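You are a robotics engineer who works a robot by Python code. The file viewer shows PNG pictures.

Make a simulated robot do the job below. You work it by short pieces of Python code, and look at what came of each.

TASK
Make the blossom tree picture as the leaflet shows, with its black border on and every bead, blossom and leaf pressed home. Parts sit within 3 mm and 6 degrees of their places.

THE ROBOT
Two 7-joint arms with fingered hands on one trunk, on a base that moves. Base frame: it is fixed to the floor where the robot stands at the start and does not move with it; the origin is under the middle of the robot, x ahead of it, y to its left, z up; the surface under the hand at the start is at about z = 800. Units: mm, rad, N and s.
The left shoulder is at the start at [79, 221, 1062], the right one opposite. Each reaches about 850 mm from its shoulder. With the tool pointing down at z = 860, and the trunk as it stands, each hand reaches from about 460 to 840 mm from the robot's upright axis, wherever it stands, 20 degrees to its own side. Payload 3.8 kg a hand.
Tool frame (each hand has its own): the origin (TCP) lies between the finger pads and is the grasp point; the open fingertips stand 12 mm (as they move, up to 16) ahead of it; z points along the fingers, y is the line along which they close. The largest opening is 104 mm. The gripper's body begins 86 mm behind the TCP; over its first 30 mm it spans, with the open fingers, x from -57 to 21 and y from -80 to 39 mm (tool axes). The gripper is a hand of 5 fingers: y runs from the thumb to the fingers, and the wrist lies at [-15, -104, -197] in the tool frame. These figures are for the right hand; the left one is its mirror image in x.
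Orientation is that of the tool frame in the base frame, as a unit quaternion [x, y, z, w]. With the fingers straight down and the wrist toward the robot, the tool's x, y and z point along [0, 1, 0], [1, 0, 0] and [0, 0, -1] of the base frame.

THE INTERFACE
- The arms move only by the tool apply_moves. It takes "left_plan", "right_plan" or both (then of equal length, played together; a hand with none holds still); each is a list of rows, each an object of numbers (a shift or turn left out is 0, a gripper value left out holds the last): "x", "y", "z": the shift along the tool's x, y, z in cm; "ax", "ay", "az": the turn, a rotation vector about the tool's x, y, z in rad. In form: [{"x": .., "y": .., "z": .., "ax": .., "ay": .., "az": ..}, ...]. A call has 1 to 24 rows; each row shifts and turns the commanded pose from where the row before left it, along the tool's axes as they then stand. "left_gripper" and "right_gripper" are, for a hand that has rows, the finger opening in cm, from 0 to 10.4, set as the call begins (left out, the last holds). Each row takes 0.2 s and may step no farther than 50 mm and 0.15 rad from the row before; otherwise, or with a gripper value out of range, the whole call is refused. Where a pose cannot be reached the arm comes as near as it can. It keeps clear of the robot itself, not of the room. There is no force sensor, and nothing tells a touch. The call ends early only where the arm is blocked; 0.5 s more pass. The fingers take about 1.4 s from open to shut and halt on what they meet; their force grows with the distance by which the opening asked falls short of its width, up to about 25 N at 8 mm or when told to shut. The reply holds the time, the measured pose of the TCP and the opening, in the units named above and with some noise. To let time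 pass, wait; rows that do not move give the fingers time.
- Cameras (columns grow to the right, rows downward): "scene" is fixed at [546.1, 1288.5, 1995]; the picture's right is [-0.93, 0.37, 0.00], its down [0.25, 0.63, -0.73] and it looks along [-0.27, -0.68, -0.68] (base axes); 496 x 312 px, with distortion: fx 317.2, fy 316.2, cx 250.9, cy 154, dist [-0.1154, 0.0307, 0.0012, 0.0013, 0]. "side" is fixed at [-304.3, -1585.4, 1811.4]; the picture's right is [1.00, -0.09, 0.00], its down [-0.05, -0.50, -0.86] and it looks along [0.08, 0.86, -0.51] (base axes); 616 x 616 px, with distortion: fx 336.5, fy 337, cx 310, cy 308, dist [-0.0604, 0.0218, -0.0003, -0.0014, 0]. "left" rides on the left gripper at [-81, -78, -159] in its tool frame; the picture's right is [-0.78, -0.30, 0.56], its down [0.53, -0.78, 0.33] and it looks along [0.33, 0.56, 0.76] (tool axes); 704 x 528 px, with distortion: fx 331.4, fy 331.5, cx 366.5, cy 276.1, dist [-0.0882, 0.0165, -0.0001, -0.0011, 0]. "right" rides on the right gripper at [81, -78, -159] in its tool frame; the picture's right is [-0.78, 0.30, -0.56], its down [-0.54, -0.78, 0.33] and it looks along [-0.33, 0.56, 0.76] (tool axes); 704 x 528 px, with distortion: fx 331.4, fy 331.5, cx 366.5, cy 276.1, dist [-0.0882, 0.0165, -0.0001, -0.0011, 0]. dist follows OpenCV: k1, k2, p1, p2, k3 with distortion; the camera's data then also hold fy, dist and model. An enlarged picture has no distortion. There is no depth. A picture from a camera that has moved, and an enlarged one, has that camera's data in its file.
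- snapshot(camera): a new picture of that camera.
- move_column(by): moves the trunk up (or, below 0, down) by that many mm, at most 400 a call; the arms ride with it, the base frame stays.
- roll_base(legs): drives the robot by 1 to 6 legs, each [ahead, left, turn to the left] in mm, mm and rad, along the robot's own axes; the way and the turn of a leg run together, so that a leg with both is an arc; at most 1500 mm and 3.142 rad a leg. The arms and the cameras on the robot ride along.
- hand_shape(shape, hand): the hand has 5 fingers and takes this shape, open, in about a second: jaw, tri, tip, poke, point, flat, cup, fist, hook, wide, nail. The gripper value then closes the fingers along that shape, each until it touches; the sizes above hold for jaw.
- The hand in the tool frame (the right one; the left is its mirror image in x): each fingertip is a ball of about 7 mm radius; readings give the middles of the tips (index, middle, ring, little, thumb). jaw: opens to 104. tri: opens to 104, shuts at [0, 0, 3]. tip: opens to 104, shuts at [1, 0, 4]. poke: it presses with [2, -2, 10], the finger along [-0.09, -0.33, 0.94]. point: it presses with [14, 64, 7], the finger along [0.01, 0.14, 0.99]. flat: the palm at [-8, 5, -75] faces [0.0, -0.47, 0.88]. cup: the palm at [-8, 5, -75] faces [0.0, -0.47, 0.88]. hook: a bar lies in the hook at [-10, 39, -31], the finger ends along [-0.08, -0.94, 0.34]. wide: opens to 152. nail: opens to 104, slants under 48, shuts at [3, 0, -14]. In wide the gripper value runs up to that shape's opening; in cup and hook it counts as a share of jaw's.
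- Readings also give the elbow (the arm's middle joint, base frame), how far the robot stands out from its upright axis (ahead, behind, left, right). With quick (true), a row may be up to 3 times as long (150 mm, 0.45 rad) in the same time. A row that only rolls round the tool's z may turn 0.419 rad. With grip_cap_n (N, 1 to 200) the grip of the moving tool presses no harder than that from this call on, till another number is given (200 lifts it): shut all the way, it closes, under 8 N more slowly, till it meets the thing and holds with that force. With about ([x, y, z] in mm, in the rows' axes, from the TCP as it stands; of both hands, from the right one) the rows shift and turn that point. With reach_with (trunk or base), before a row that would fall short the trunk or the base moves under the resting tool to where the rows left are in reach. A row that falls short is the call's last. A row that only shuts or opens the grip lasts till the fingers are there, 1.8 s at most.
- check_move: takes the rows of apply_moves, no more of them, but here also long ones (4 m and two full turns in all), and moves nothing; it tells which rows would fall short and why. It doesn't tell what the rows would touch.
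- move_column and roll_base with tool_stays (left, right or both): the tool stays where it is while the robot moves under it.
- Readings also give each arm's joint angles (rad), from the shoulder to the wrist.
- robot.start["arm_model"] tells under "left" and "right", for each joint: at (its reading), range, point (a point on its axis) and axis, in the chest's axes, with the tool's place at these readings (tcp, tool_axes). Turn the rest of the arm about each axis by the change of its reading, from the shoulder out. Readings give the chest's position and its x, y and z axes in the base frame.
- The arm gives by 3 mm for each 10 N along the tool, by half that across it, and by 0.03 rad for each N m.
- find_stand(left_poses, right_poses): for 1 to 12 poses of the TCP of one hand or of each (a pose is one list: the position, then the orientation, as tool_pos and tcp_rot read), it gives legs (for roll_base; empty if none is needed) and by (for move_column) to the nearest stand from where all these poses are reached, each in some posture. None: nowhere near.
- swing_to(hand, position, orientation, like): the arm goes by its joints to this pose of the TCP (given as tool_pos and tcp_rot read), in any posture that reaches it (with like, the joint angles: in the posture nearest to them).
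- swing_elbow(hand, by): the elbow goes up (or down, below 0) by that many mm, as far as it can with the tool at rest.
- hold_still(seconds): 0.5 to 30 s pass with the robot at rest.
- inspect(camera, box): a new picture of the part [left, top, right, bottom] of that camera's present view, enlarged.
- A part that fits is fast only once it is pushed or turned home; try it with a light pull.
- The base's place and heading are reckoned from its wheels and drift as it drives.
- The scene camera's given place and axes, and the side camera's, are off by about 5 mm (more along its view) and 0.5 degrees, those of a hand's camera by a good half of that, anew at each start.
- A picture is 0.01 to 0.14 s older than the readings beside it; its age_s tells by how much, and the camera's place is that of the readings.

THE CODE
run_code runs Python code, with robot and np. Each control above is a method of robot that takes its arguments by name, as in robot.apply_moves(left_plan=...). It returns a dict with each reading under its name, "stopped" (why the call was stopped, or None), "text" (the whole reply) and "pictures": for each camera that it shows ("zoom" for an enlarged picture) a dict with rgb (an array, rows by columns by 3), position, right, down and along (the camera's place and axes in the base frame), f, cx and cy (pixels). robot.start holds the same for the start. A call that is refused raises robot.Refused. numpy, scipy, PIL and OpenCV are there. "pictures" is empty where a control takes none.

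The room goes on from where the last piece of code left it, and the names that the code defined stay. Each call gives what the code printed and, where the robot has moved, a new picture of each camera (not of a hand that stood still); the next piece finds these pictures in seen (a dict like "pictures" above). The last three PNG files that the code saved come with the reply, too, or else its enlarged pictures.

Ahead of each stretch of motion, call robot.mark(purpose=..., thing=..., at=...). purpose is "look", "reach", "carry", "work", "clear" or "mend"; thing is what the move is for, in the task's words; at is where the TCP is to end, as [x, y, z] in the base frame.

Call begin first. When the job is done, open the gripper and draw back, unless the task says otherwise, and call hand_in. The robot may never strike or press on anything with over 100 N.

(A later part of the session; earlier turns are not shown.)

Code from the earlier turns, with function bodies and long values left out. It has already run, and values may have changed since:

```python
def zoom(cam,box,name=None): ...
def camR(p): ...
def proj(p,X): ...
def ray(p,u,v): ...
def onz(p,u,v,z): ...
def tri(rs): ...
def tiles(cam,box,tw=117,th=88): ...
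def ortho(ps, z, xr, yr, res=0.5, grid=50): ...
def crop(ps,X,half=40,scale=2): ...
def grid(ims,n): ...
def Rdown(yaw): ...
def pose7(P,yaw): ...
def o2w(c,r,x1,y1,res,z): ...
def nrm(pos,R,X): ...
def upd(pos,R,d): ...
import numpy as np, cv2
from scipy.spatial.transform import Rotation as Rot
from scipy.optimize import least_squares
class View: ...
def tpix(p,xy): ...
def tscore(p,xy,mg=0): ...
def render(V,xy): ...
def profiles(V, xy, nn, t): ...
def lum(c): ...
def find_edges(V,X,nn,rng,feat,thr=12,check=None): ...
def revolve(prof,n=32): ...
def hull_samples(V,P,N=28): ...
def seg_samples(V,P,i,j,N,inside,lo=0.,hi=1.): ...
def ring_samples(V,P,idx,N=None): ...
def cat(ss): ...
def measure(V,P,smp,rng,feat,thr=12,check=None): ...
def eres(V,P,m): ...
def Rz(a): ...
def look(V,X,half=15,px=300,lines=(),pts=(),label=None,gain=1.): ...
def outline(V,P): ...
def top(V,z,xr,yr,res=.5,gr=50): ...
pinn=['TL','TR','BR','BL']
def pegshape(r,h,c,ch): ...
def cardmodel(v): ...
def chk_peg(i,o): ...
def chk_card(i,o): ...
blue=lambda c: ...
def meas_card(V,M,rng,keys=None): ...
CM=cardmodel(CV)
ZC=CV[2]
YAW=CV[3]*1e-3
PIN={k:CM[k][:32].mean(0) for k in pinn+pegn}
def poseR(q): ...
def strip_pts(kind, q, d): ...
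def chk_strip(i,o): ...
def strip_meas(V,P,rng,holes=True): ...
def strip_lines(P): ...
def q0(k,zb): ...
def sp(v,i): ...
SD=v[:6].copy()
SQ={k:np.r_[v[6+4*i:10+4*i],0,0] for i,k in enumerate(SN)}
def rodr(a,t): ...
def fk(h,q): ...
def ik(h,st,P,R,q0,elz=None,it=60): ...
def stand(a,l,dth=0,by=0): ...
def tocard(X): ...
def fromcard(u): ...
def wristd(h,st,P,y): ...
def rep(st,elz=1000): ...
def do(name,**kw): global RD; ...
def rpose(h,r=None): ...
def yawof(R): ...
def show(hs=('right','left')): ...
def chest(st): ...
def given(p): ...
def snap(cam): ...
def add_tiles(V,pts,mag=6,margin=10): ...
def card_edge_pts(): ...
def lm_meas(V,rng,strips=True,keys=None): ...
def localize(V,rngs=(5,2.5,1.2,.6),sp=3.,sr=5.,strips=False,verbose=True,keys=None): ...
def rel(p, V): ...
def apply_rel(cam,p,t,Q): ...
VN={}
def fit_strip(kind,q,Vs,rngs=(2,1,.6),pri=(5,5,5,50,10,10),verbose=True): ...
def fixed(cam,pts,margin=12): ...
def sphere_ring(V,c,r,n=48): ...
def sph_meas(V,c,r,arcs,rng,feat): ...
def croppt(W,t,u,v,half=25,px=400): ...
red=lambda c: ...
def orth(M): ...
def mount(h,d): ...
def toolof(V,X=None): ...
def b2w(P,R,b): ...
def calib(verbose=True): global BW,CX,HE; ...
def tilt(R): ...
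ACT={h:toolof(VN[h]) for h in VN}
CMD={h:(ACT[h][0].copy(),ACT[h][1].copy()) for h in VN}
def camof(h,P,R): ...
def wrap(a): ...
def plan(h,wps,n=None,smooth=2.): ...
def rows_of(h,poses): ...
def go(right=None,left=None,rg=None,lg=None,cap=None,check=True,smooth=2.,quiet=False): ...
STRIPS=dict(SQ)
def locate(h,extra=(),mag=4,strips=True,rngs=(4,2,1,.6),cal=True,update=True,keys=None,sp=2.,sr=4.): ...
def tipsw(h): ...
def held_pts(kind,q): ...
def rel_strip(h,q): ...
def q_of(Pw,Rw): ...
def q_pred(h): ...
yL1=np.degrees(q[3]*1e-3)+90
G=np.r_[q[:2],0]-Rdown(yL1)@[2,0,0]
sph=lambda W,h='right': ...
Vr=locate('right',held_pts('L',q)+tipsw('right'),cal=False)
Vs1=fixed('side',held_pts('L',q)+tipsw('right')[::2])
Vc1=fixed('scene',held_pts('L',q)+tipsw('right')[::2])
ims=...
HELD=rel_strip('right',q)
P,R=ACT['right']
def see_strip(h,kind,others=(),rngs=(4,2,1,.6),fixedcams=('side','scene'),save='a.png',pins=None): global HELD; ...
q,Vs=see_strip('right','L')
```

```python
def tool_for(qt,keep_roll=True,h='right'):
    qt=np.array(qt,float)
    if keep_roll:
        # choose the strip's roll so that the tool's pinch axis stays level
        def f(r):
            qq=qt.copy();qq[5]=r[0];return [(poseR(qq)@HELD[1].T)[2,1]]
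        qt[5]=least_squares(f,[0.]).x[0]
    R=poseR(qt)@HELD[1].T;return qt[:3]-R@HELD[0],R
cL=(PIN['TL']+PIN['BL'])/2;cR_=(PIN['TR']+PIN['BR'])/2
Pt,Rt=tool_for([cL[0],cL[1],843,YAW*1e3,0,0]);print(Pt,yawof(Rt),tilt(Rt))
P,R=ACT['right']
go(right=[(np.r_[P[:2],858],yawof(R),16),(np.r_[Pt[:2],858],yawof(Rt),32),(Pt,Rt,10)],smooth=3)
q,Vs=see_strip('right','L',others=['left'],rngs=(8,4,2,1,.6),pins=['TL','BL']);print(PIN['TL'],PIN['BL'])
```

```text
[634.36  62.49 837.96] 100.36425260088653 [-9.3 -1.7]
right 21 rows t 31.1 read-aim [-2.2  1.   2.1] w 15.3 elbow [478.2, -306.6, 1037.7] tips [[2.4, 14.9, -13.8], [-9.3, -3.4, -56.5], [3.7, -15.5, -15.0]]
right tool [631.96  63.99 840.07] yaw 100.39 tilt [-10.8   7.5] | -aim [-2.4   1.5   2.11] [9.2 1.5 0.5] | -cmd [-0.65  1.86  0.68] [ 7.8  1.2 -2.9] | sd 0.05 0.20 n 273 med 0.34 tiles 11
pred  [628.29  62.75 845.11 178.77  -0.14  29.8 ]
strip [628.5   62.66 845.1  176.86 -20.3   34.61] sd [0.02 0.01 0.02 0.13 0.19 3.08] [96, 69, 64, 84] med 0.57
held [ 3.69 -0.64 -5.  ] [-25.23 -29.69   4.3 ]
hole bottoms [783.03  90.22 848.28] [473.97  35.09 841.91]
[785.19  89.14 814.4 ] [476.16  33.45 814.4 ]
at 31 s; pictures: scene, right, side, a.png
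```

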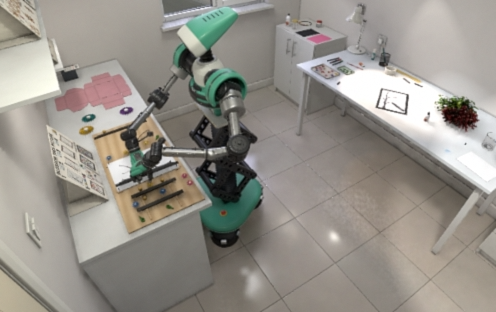

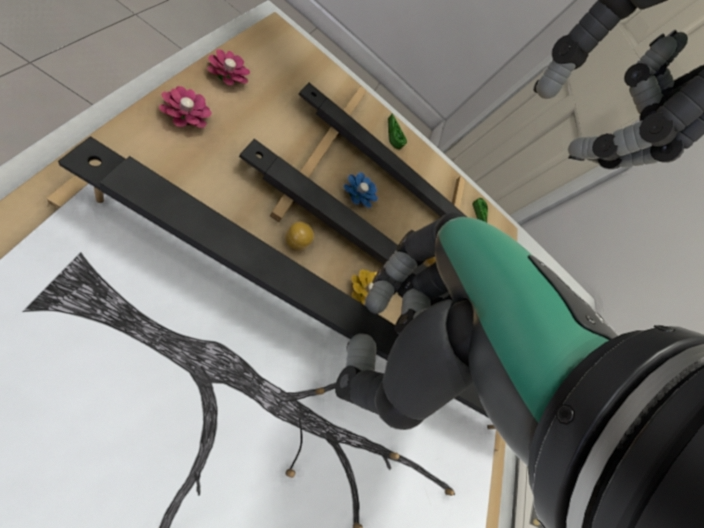

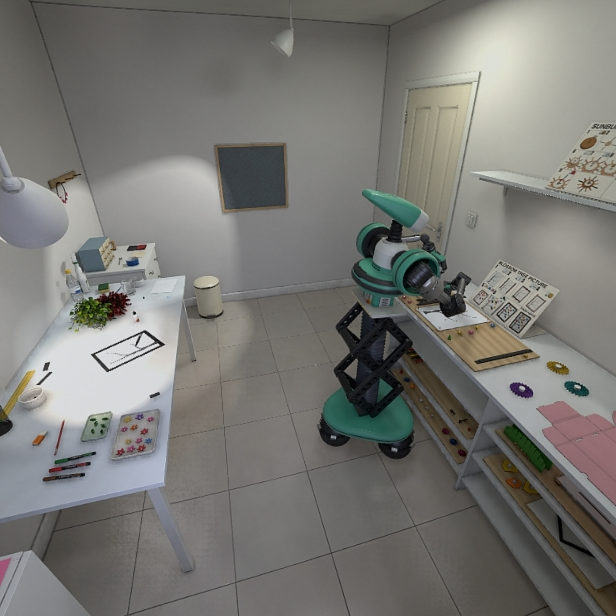

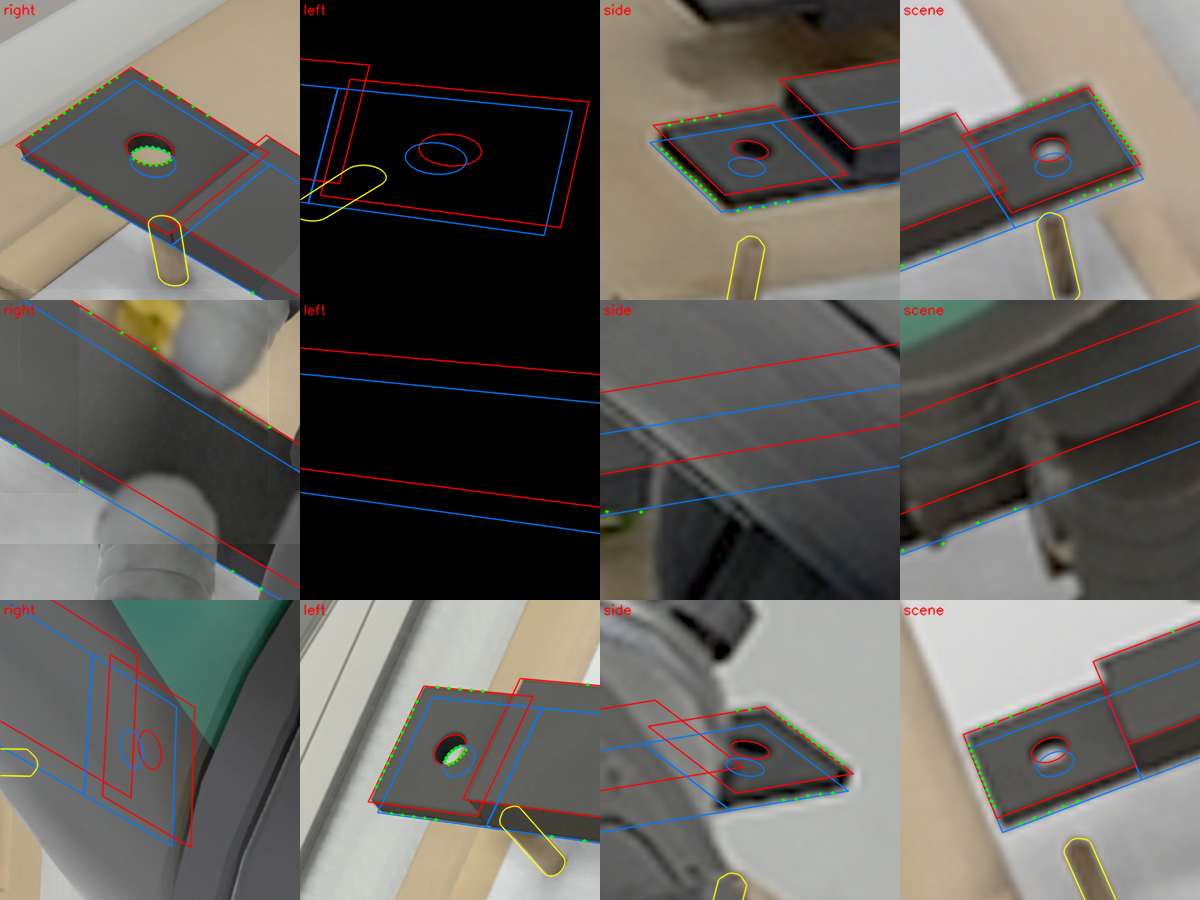

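```python
def see_strip(h,kind,others=(),rngs=(4,2,1,.6),fixedcams=('side','scene'),save='a.png',pins=None):
    global HELD
    V=locate(h,held_pts(kind,q_pred(h)),cal=False);qp=q_pred(h);Vs=[V]
    for o in others: Vs.append(locate(o,held_pts(kind,qp),cal=False))
    Vs+=[fixed(c,held_pts(kind,qp)) for c in fixedcams]
    print('pred ',qp)
    q,ms=fit_strip(kind,qp,Vs,rngs=rngs,pri=(5,5,5,50,50,100));HELD=rel_strip(h,q);print('held',HELD[0],Rot.from_matrix(HELD[1]@np.diag([-1,1,-1]) if HELD[1][0,0]<0 else HELD[1]@np.diag([1,-1,-1])).as_rotvec()*1e3)
    P=strip_pts(kind,q,SD)
    for X in (P[121],P[123]):
        k=min(pinn,key=lambda k:np.linalg.norm(PIN[k]-X));print('hole bottom - pin',k,(X-PIN[k]).round(2))
    ex=lambda W:[(outline(W,CM[k]),(255,255,0)) for k in (pins or [])]
    ims=[look(W,X,18,300,strip_lines(P)+ex(W),[(m[4],(0,255,0))],W.cam,gain=1.6) for X in (P[122],P[120]) for W,m in zip(Vs,ms)]
    grid(ims,len(Vs)).save(save);return q,Vs
Pt,Rt=tool_for([cL[0],cL[1],833.5,YAW*1e3,4,0]);print(Pt,yawof(Rt),tilt(Rt))
go(right=[(Pt,Rt,5)])
q,Vs=see_strip('right','L',others=['left'],pins=['TL','BL'])
```

```text
[634.02  62.57 828.38] 100.48618411124147 [-33.1  -6.1]
right 5 rows t 32.4 read-aim [ 0.1 -1.1 -0.9] w 15.3 elbow [477.1, -302.4, 1039.2] tips [[2.4, 14.9, -13.8], [-9.3, -3.4, -56.5], [3.7, -15.5, -15.0]]
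right tool [633.46  62.65 827.  ] yaw 100.67 tilt [-28.1 -10.5] | -aim [-0.56  0.08 -1.39] [-4.2 -5.   3.2] | -cmd [-1.23  2.02 -0.72] [ 3.6 -3.8  0.3] | sd 0.05 0.19 n 249 med 0.36 tiles 11
left tool [639.91 220.96 959.97] yaw -29.95 tilt [2.7 2.6] | -aim [-0.31  0.18  0.4 ] [-0.  -0.6  1. ] | -cmd [-0.1   0.96 -0.03] [ 2.6 -2.7  1. ] | sd 0.08 0.24 n 473 med 0.22 tiles 9
pred  [630.09  61.38 832.1  181.54  -0.13  20.09]
strip [630.17  61.42 832.2  182.04  -0.84  19.07] sd [0.02 0.02 0.02 0.13 0.21 3.42] [69, 58, 81, 71] med 0.46
held [ 3.61 -0.62 -5.09] [-24.2  -30.39   3.82]
hole bottom - pin TL [-0.62  0.7  17.93]
hole bottom - pin BL [-0.4  -0.45 17.67]
at 32 s; pictures: scene, right, side, a.png
```

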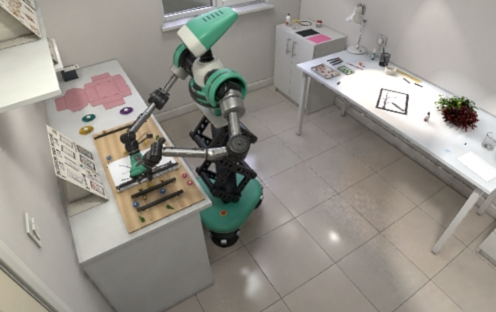

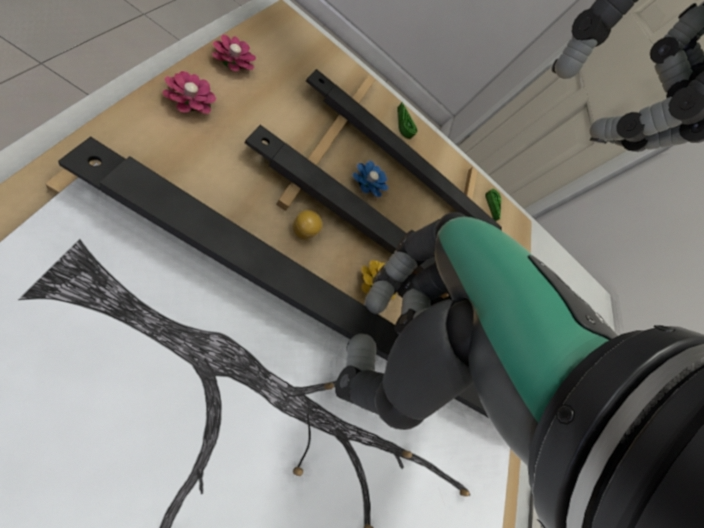

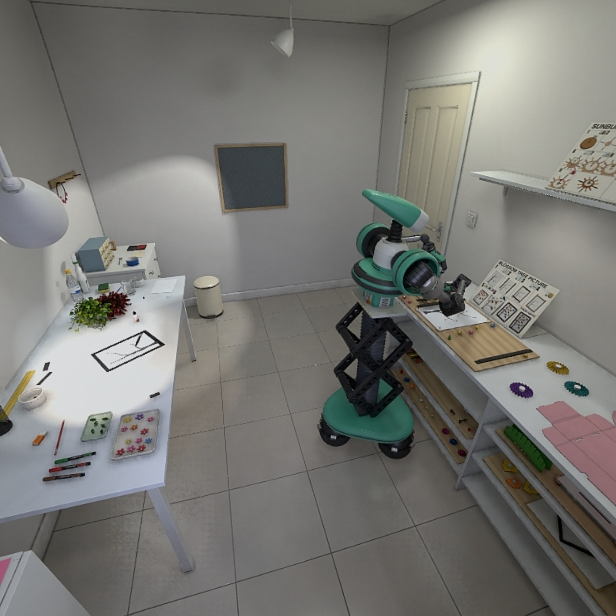

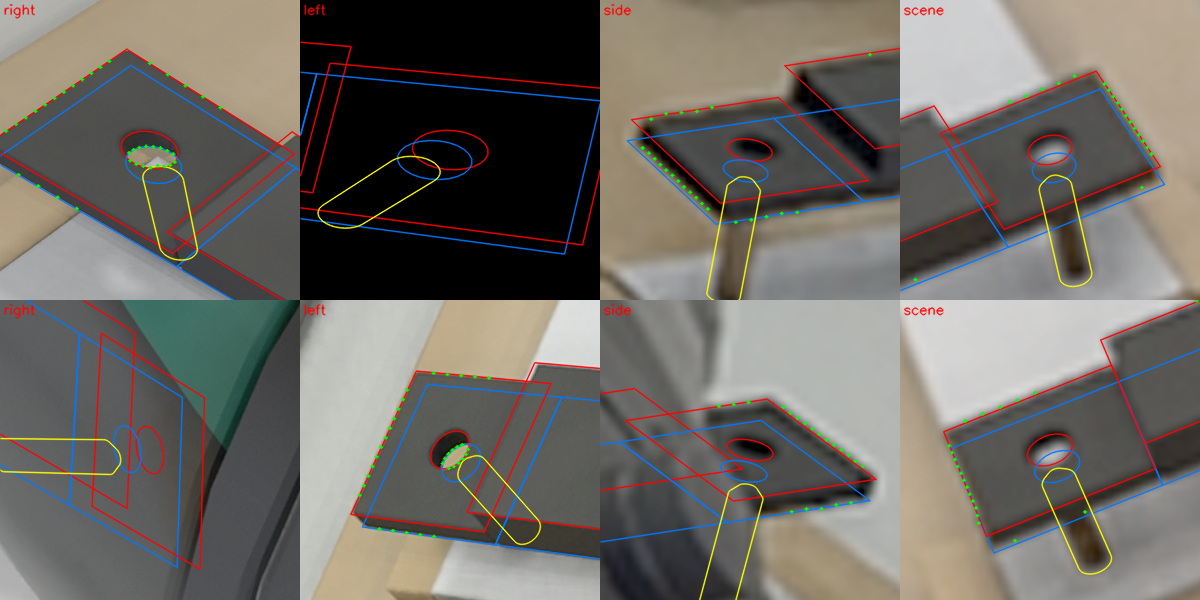

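```python
Pt,Rt=tool_for([cL[0],cL[1],831.5,YAW*1e3,0,0])
go(right=[(Pt,Rt,1)],smooth=1,quiet=True) if False else None
def go_poses(h,poses,**kw):
    rows=rows_of(h,poses);r=do('apply_moves',**{h+'_plan':rows},**kw)
    P,R=CMD[h]
    for w in rows:
        P=P+R@np.array([w['x'],w['y'],w['z']])*10;R=R@Rot.from_rotvec([w['ax'],w['ay'],w['az']]).as_matrix()
    CMD[h]=(P,R);ACT[h]=poses[-1]
    P,R=b2w(*rpose(h),BW);print(h,len(rows),'rows t',r['clock'],'read-aim',(P-ACT[h][0]).round(1),'w',r[h+'_width'],'tips',[r[h+'_fingertips'][i] for i in (0,1,4)])
    if r['stopped']: raise RuntimeError('stopped')
    return r
dz=np.array([0,0,1.])
go_poses('right',[(Pt,Rt),(Pt-1.5*dz,Rt),(Pt-3.5*dz,Rt),(Pt-6*dz,Rt)])
q,Vs=see_strip('right','L',others=['left'],pins=['TL','BL'])
```

```text
right 4 rows t 33.7 read-aim [ 0.1 -1.3  2.2] w 15.3 tips [[2.4, 14.9, -13.8], [-9.3, -3.4, -56.5], [3.7, -15.5, -15.0]]
right tool [634.13  62.01 820.58] yaw 100.67 tilt [-36.1  -7.5] | -aim [ 0.17 -0.53  0.28] [-1.8  6.3  3.8] | -cmd [-1.04  1.52 -0.44] [1.7 2.5 4.1] | sd 0.05 0.19 n 247 med 0.37 tiles 11
left tool [639.92 220.95 959.89] yaw -29.95 tilt [2.8 2.8] | -aim [ 0.01 -0.01 -0.08] [ 0.2 -0.1 -0. ] | -cmd [-0.08  0.95 -0.11] [ 2.8 -2.8  0.9] | sd 0.08 0.25 n 487 med 0.21 tiles 9
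pred  [630.88  60.77 825.8  182.08   6.52  23.47]
strip [630.93  60.72 825.83 178.11  10.85  17.94] sd [0.02 0.01 0.02 0.13 0.2  3.23] [55, 50, 53, 63] med 0.30
held [ 3.57 -0.68 -5.11] [-18.77 -26.08   7.82]
hole bottom - pin TL [ 0.24 -0.59  9.73]
hole bottom - pin BL [ 0.26 -0.56 13.13]
at 34 s; pictures: scene, right, side, a.png
```

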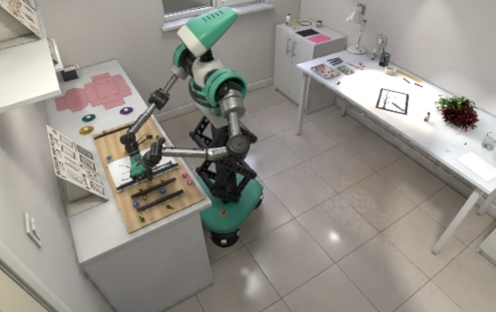

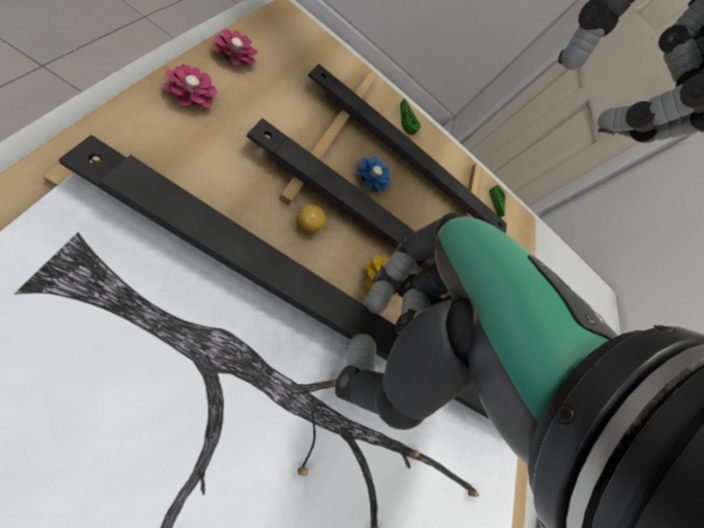

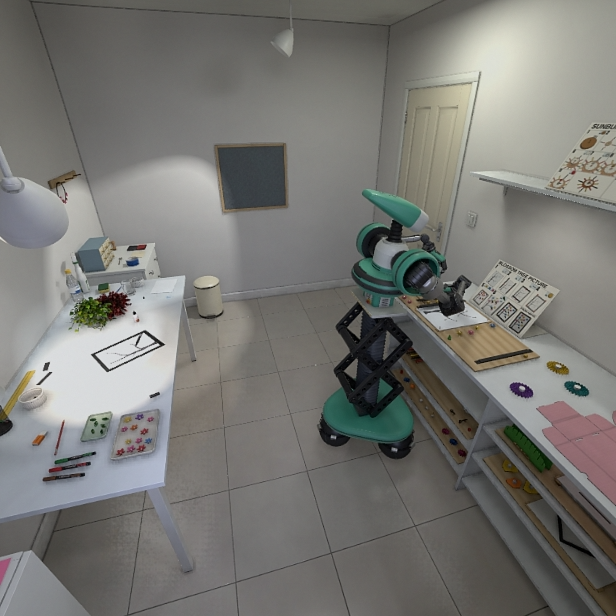

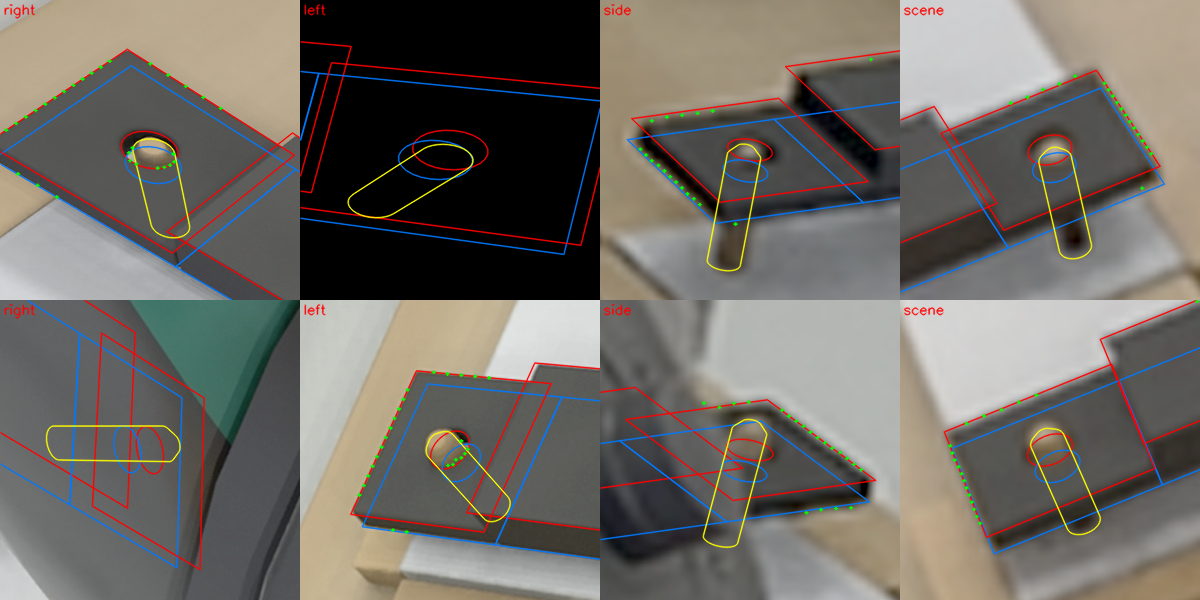

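```python
Pt,Rt=tool_for([cL[0],cL[1],ZC+0.4,YAW*1e3,2,0])
go(right=[(Pt,Rt,4)])
robot.mark(purpose='clear',thing='first long border strip',at=[634,62,850])
go(right=[],rg=26)
Vr=locate('right',cal=False)
def check_strip(kind,qn,hs=('right','left'),fixedcams=('side','scene')):
    Vs=[VN[h] for h in hs]
    for W in Vs: add_tiles(W,held_pts(kind,qn),6,22)
    Vs+=[fixed(c,held_pts(kind,qn)) for c in fixedcams]
    q,ms=fit_strip(kind,qn,Vs,rngs=(4,2,1,.6),pri=(5,5,5,50,50,30));P=strip_pts(kind,q,SD)
    for X in (P[121],P[123]):
        k=min(pinn,key=lambda k:np.linalg.norm(PIN[k]-X));print('hole bottom - pin',k,(X-PIN[k]).round(2))
    ims=[look(W,X,18,300,strip_lines(P),[(m[4],(0,255,0))],W.cam,gain=1.6) for X in (P[122],P[120]) for W,m in zip(Vs,ms)]
    grid(ims,len(Vs)).save('a.png');return q
locate('left',cal=False)
q=check_strip('L',np.r_[cL,YAW*1e3,0,0])
```

```text
right 5 rows t 35.0 read-aim [ 0.4 -0.5  1.1] w 15.3 elbow [471.9, -295.3, 1036.7] tips [[2.4, 14.9, -13.8], [-9.3, -3.4, -56.5], [3.7, -15.5, -15.0]]
right 1 rows t 36.4 read-aim [-0.1  0.   1.5] w 26.9 elbow [471.9, -295.3, 1036.7] tips [[3.0, 20.4, -12.2], [-9.3, -3.4, -56.5], [2.9, -21.9, -15.4]]
right tool [633.26  63.63 810.01] yaw 100.66 tilt [-26.4  -9.7] | -aim [-0.66  1.03  0.42] [-4.6 -1.1 -0.3] | -cmd [-1.74  2.57 -0.01] [-2.8  1.4  3.8] | sd 0.05 0.19 n 236 med 0.45 tiles 8
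left tool [639.77 221.07 959.86] yaw -29.95 tilt [2.9 2.5] | -aim [-0.15  0.11 -0.02] [-0.3 -0.1 -0.1] | -cmd [-0.23  1.06 -0.14] [ 2.5 -2.9  0.8] | sd 0.09 0.26 n 472 med 0.19 tiles 7
strip [630.21  61.63 814.85 178.02  -0.49   2.5 ] sd [0.02 0.01 0.02 0.12 0.21 3.52] [55, 58, 73, 74] med 0.45
hole bottom - pin TL [-0.46  0.29  0.53]
hole bottom - pin BL [-0.47  0.37  0.38]
at 36 s; pictures: scene, right, side, a.png
```

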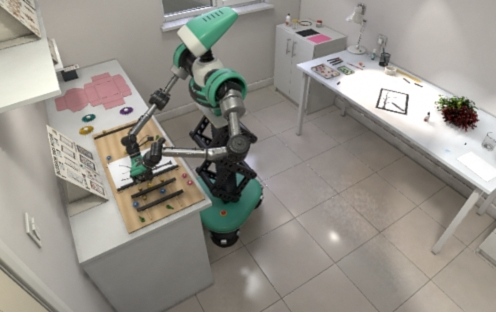

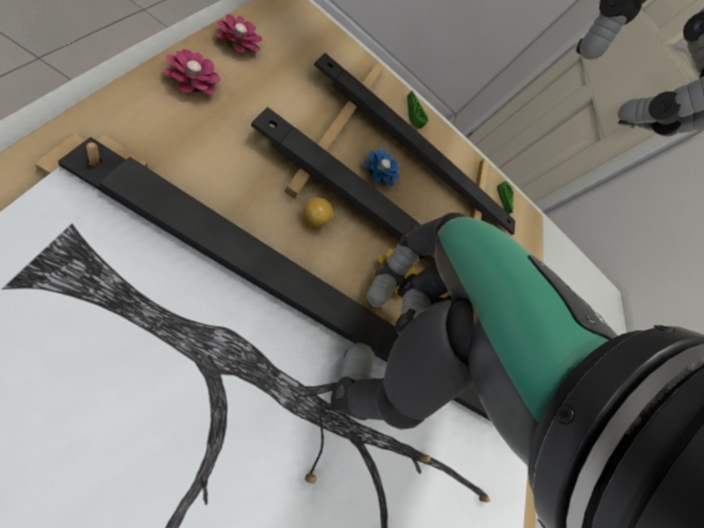

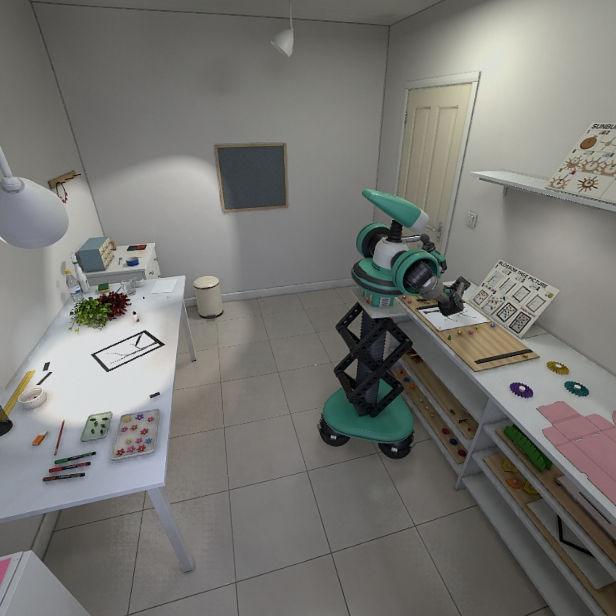

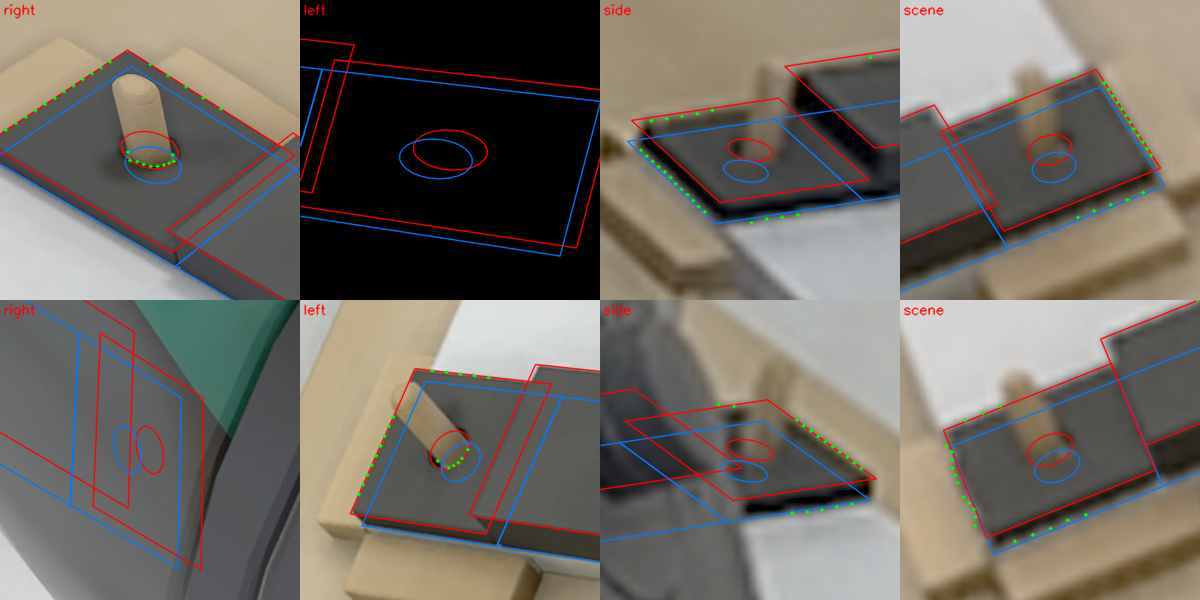

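```python
STRIPS['L1']=np.r_[q[:4],0,0];q=SQ['L2'];yL2=np.degrees(q[3]*1e-3)+90
G=np.r_[q[:2],0]-Rdown(yL2)@[3,0,0];G[2]=803
P,R=ACT['right']
robot.mark(purpose='reach',thing='second long border strip',at=[float(a) for a in G.round(0)])
go(right=[(np.r_[P[:2],850],yawof(R),14),(np.r_[G[:2],850],yL2,42),(G+[0,0,14],yL2,14)],rg=30)
Vr=locate('right',held_pts('L',q))
```

```text
right 20 rows t 40.7 read-aim [-1.2 -0.6 -1.4] w 29.9 elbow [449.3, -526.4, 1074.0] tips [[2.2, 22.2, -12.4], [-9.0, -3.1, -48.0], [1.3, -22.5, -15.2]]
right tool [ 738.65 -433.16  814.22] yaw 100.01 tilt [0.5 0.6] | -aim [-0.18 -2.99 -2.78] [ 0.6 -0.5 -3.6] | -cmd [-0.03 -0.01 -1.54] [-2.3  1.   0.3] | sd 0.09 0.21 n 674 med 0.48 tiles 10
at 41 s; pictures: scene, right, side, 405_zoom.png, 406_zoom.png, 407_zoom.png
```

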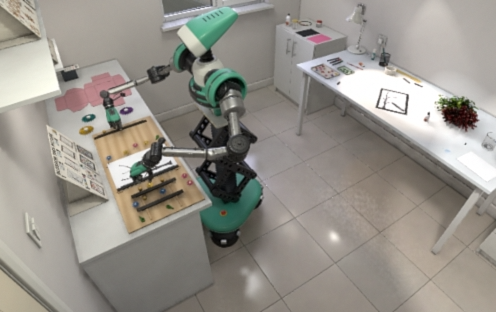

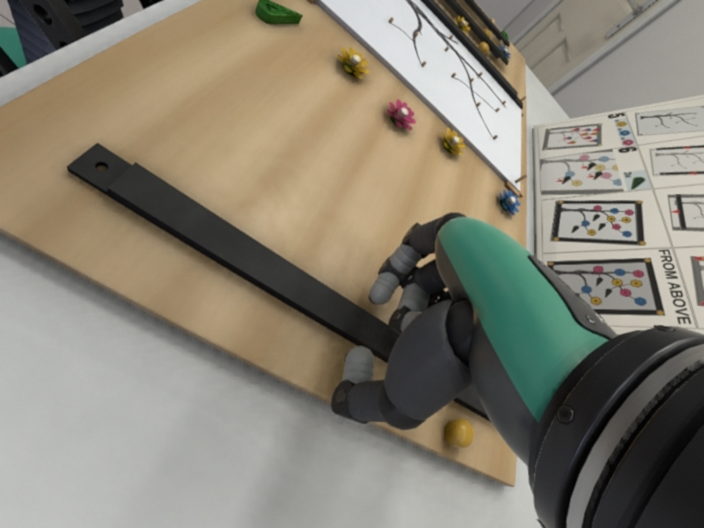

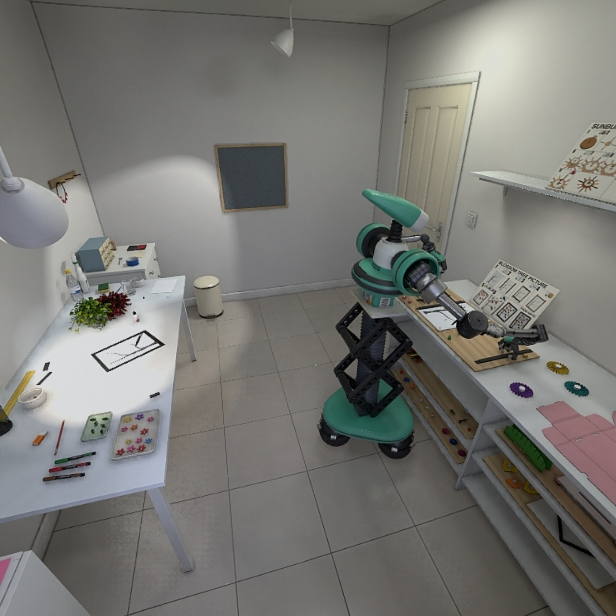

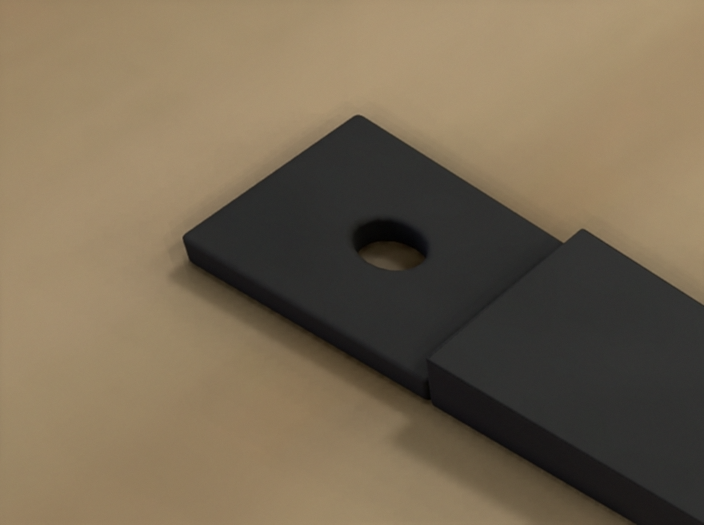

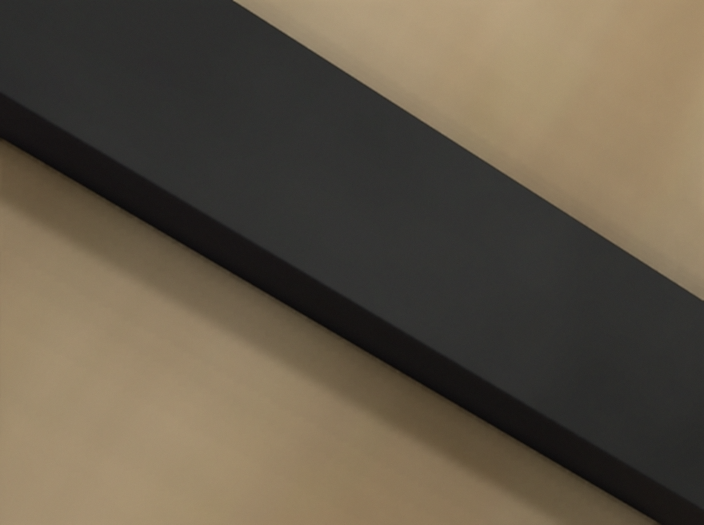

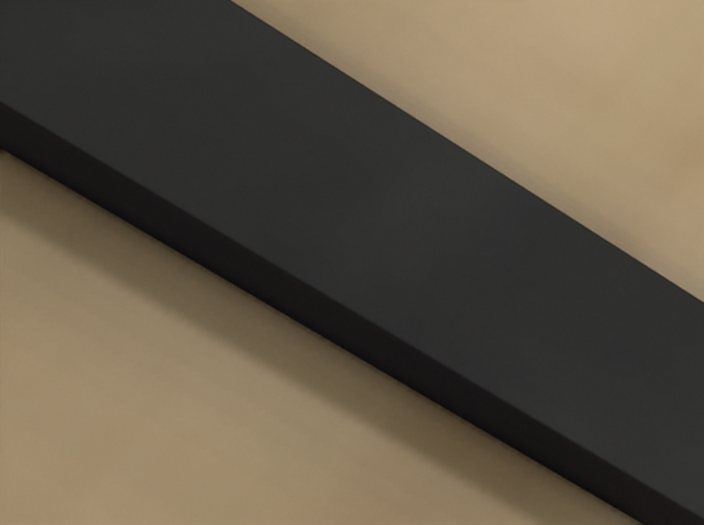

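```python
G[2]=802.6
go(right=[(G+[0,0,7],yL2,4),(G,yL2,4)])
go(right=[],rg=0,cap=5)
del STRIPS['L2'];HELD=rel_strip('right',SQ['L2'])
q,Vs=see_strip('right','L');print(np.array(tipsw('right')))
```

```text
right 6 rows t 42.2 read-aim [0.1 1.5 1.2] w 29.9 elbow [451.2, -521.4, 1070.7] tips [[2.2, 22.2, -12.4], [-9.0, -3.1, -48.0], [1.3, -22.5, -15.2]]
right 1 rows t 43.3 read-aim [0.3 1.4 1.2] w 16.7 elbow [451.2, -521.4, 1070.7] tips [[2.1, 14.5, -13.9], [-9.0, -4.1, -49.7], [3.5, -17.5, -15.3]]
right tool [ 738.36 -430.19  802.18] yaw 99.93 tilt [ 0.7 -0.3] | -aim [-0.46 -0.02 -0.42] [-0.3 -0.7 -4.8] | -cmd [-0.5  -0.06 -1.97] [-2.6  0.3 -4.6] | sd 0.14 0.27 n 544 med 0.46 tiles 7
pred  [ 735.4  -430.71  808.28  173.35   -0.63   -0.44]
strip [ 736.03 -432.34  808.88  184.5     1.1    37.29] sd [0.05 0.03 0.05 0.23 0.43 3.65] [90, 122, 113] med 0.70
held [ 2.66 -1.72 -6.7 ] [-37.73   1.94 -11.14]
hole bottom - pin TR [  66.84 -279.97   -5.69]
hole bottom - pin BR [  67.2  -281.89   -5.35]
[[ 733.78 -416.27  816.07]
 [ 747.9  -432.66  851.89]
 [ 737.92 -448.03  817.48]]
at 43 s; pictures: scene, right, side, a.png
```

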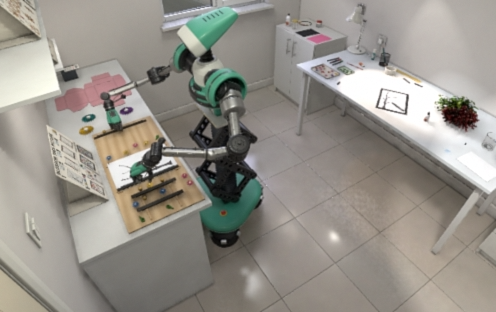

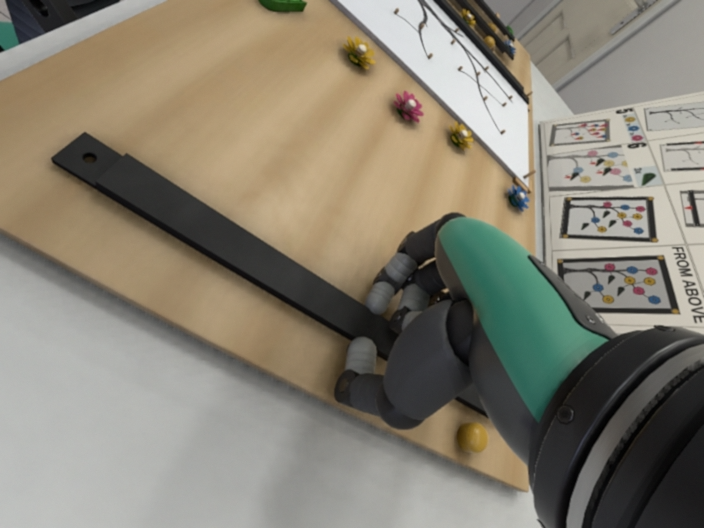

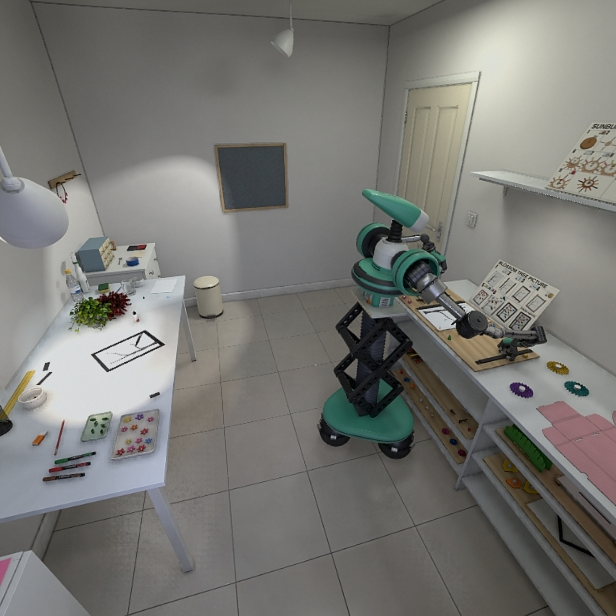

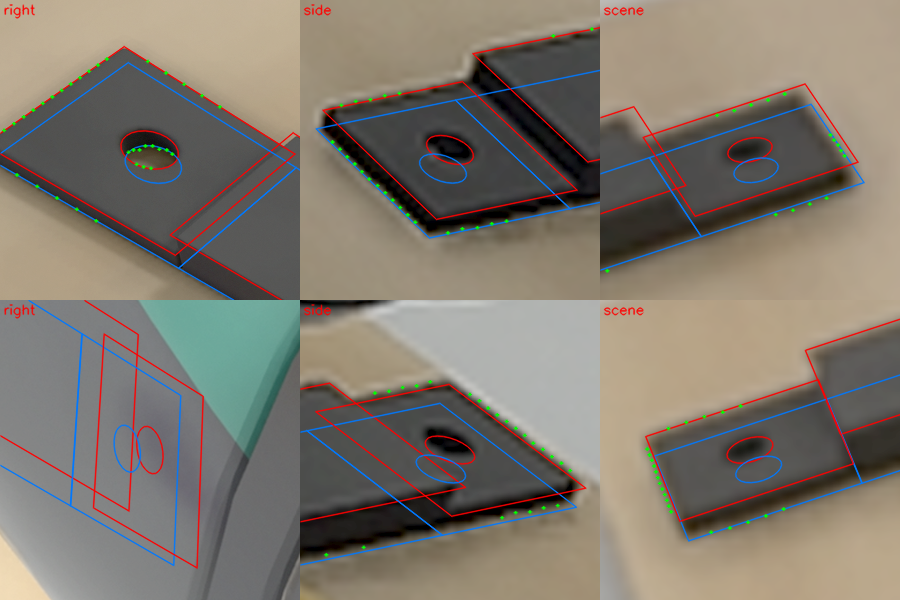

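```python
ERR={'right':[],'left':[]}
def note_err(h): ERR[h].append((ACT[h][0].copy(),yawof(ACT[h][1]),ACT[h][0]-CMD[h][0]))
ERR['right']+=[(np.array([738,-430,810.]),100,np.array([-.1,0,-1.5])),(np.array([727,-335,820.]),77,np.array([-.1,0,-1.3])),(np.array([633,62,830.]),100,np.array([-1.1,2,-.3]))]
def err_pred(h,P,y):
    E=ERR[h];X=np.array([np.r_[e[0],e[1]*2.5] for e in E]);Y=np.array([e[2] for e in E]);x=np.r_[P,y*2.5]
    K=lambda A,B:np.exp(-((A[:,None]-B[None])**2).sum(-1)/2/300**2)*4
    m=Y.mean(0);return m+(K(x[None],X)@np.linalg.solve(K(X,X)+np.eye(len(X))*.35,Y-m))[0]
def ff(h,P,y):
    # aim that makes up for the change of the arm's steady error between here and there
    y=yawof(y) if np.ndim(y)==2 else y
    return np.asarray(P,float)-(err_pred(h,P,y)-(ACT[h][0]-CMD[h][0]))
Pt,Rt=tool_for([cR_[0],cR_[1],839,YAW*1e3,0,0]);Pa=ff('right',Pt,Rt);print(Pt,Pa,yawof(Rt),tilt(Rt))
robot.mark(purpose='carry',thing='second long border strip',at=[float(a) for a in Pt.round(0)])
P,R=ACT['right']
go(right=[(P+[0,0,12],yawof(R),7),(np.r_[P[:2],848],yawof(R),16),(np.r_[Pa[:2],848],yawof(Rt),32),(Pa,Rt,10)],smooth=3)
ACT['right']=(Pt,Rt)
q,Vs=see_strip('right','L',others=['left'],rngs=(8,4,2,1,.6),pins=['TR','BR']);note_err('right')
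```

```text
[ 671.36 -149.27  832.3 ] [ 671.45 -150.31  831.13] 99.57549722355246 [1.7 0.3]
right 18 rows t 47.2 read-aim [-0.1  0.7  1.7] w 13.8 elbow [455.0, -462.7, 1031.8] tips [[3.4, 14.1, -13.4], [-9.2, -3.1, -55.2], [3.3, -17.0, -14.7]]
right tool [ 670.6  -149.14  832.53] yaw 99.96 tilt [ 0.2 -0.7] | -aim [-0.76  0.13  0.23] [-1.   1.5  6.8] | -cmd [-0.05  1.5  -1.26] [-3.5  1.8  2.2] | sd 0.06 0.23 n 425 med 0.38 tiles 10
left tool [639.8 220.9 959.8] yaw -29.94 tilt [3.  2.6] | -aim [ 0.03 -0.16 -0.06] [ 0.1 -0.1  0.2] | -cmd [-0.2  0.9 -0.2] [ 2.6 -3.   1.1] | sd 0.07 0.21 n 710 med 0.29 tiles 9
pred  [ 668.28 -151.29  839.23  185.06    1.64   36.99]
strip [ 668.08 -150.64  837.94  166.62  -23.16   19.83] sd [0.04 0.02 0.02 0.15 0.28 3.08] [79, 70, 54, 86] med 0.58
held [ 2.74 -1.04 -5.41] [-20.49 -23.13   7.29]
hole bottom - pin TR [-0.65 -1.08 27.18]
hole bottom - pin BR [-1.21  2.62 19.91]
at 47 s; pictures: scene, right, side, a.png
```

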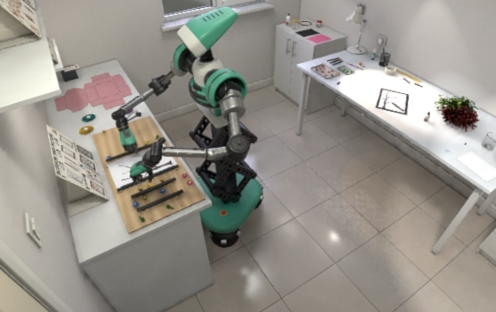

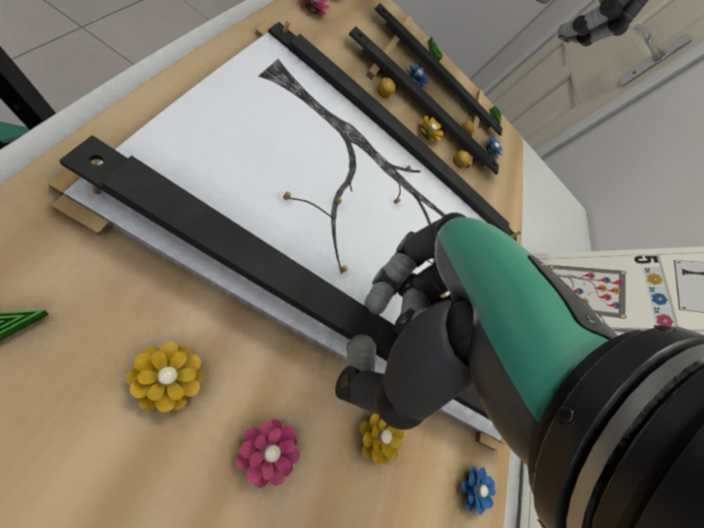

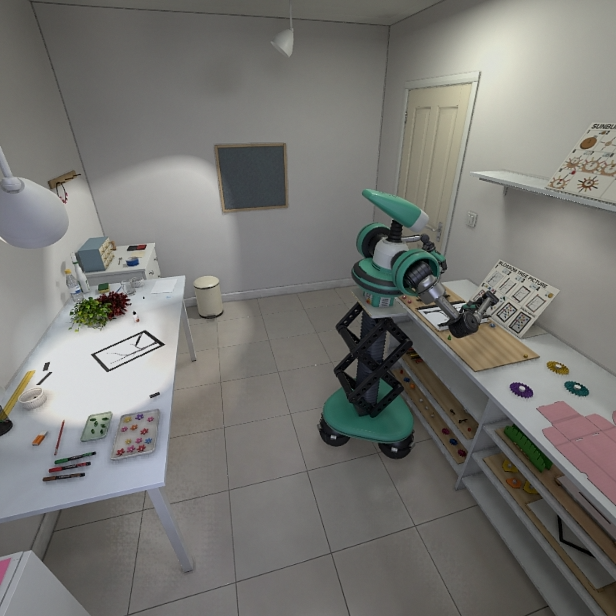

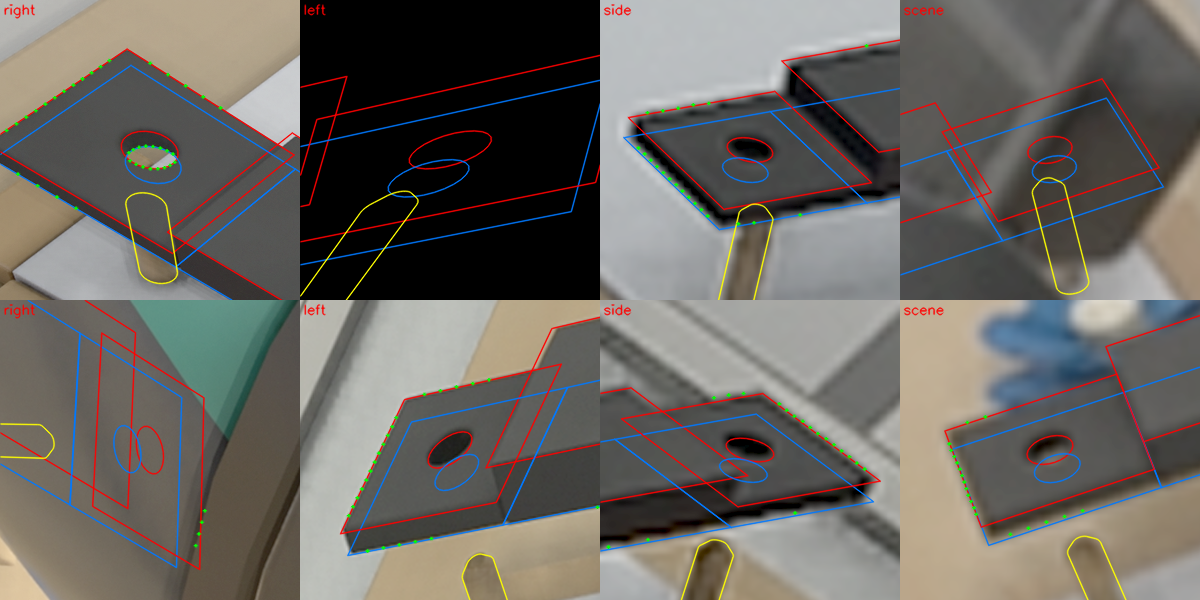

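```python
Pt,Rt=tool_for([cR_[0],cR_[1],833.3,YAW*1e3,3,0])
go(right=[(Pt,Rt,3)])
q,Vs=see_strip('right','L',others=['left'],pins=['TR','BR'])
```

```text
right 4 rows t 48.3 read-aim [ 0.2 -1.3  0.4] w 13.8 elbow [453.6, -459.8, 1031.1] tips [[3.4, 14.1, -13.4], [-9.2, -3.1, -55.2], [3.3, -17.0, -14.7]]
right tool [ 671.47 -150.2   828.08] yaw 100.49 tilt [-27.5   0.8] | -aim [ 0.09 -0.3   0.27] [ 5.6  1.9 -2.8] | -cmd [ 0.03  1.19 -1.  ] [ 2.1  3.7 -0.7] | sd 0.05 0.22 n 440 med 0.40 tiles 10
left tool [639.86 220.98 959.78] yaw -29.94 tilt [2.7 2.5] | -aim [ 0.06  0.08 -0.02] [-0.1  0.3 -0. ] | -cmd [-0.14  0.98 -0.22] [ 2.5 -2.7  1. ] | sd 0.07 0.19 n 712 med 0.27 tiles 10
pred  [ 669.11 -151.73  833.56  175.51    3.9    26.23]
strip [ 669.09 -151.69  833.45  175.44    3.89   24.45] sd [0.03 0.01 0.01 0.12 0.2  2.27] [75, 72, 40, 85] med 0.49
held [ 2.75 -1.   -5.3 ] [-18.72 -23.14   7.33]
hole bottom - pin TR [ 0.15 -0.72 18.44]
hole bottom - pin BR [ 0.    0.15 19.66]
at 48 s; pictures: scene, right, side, a.png
```

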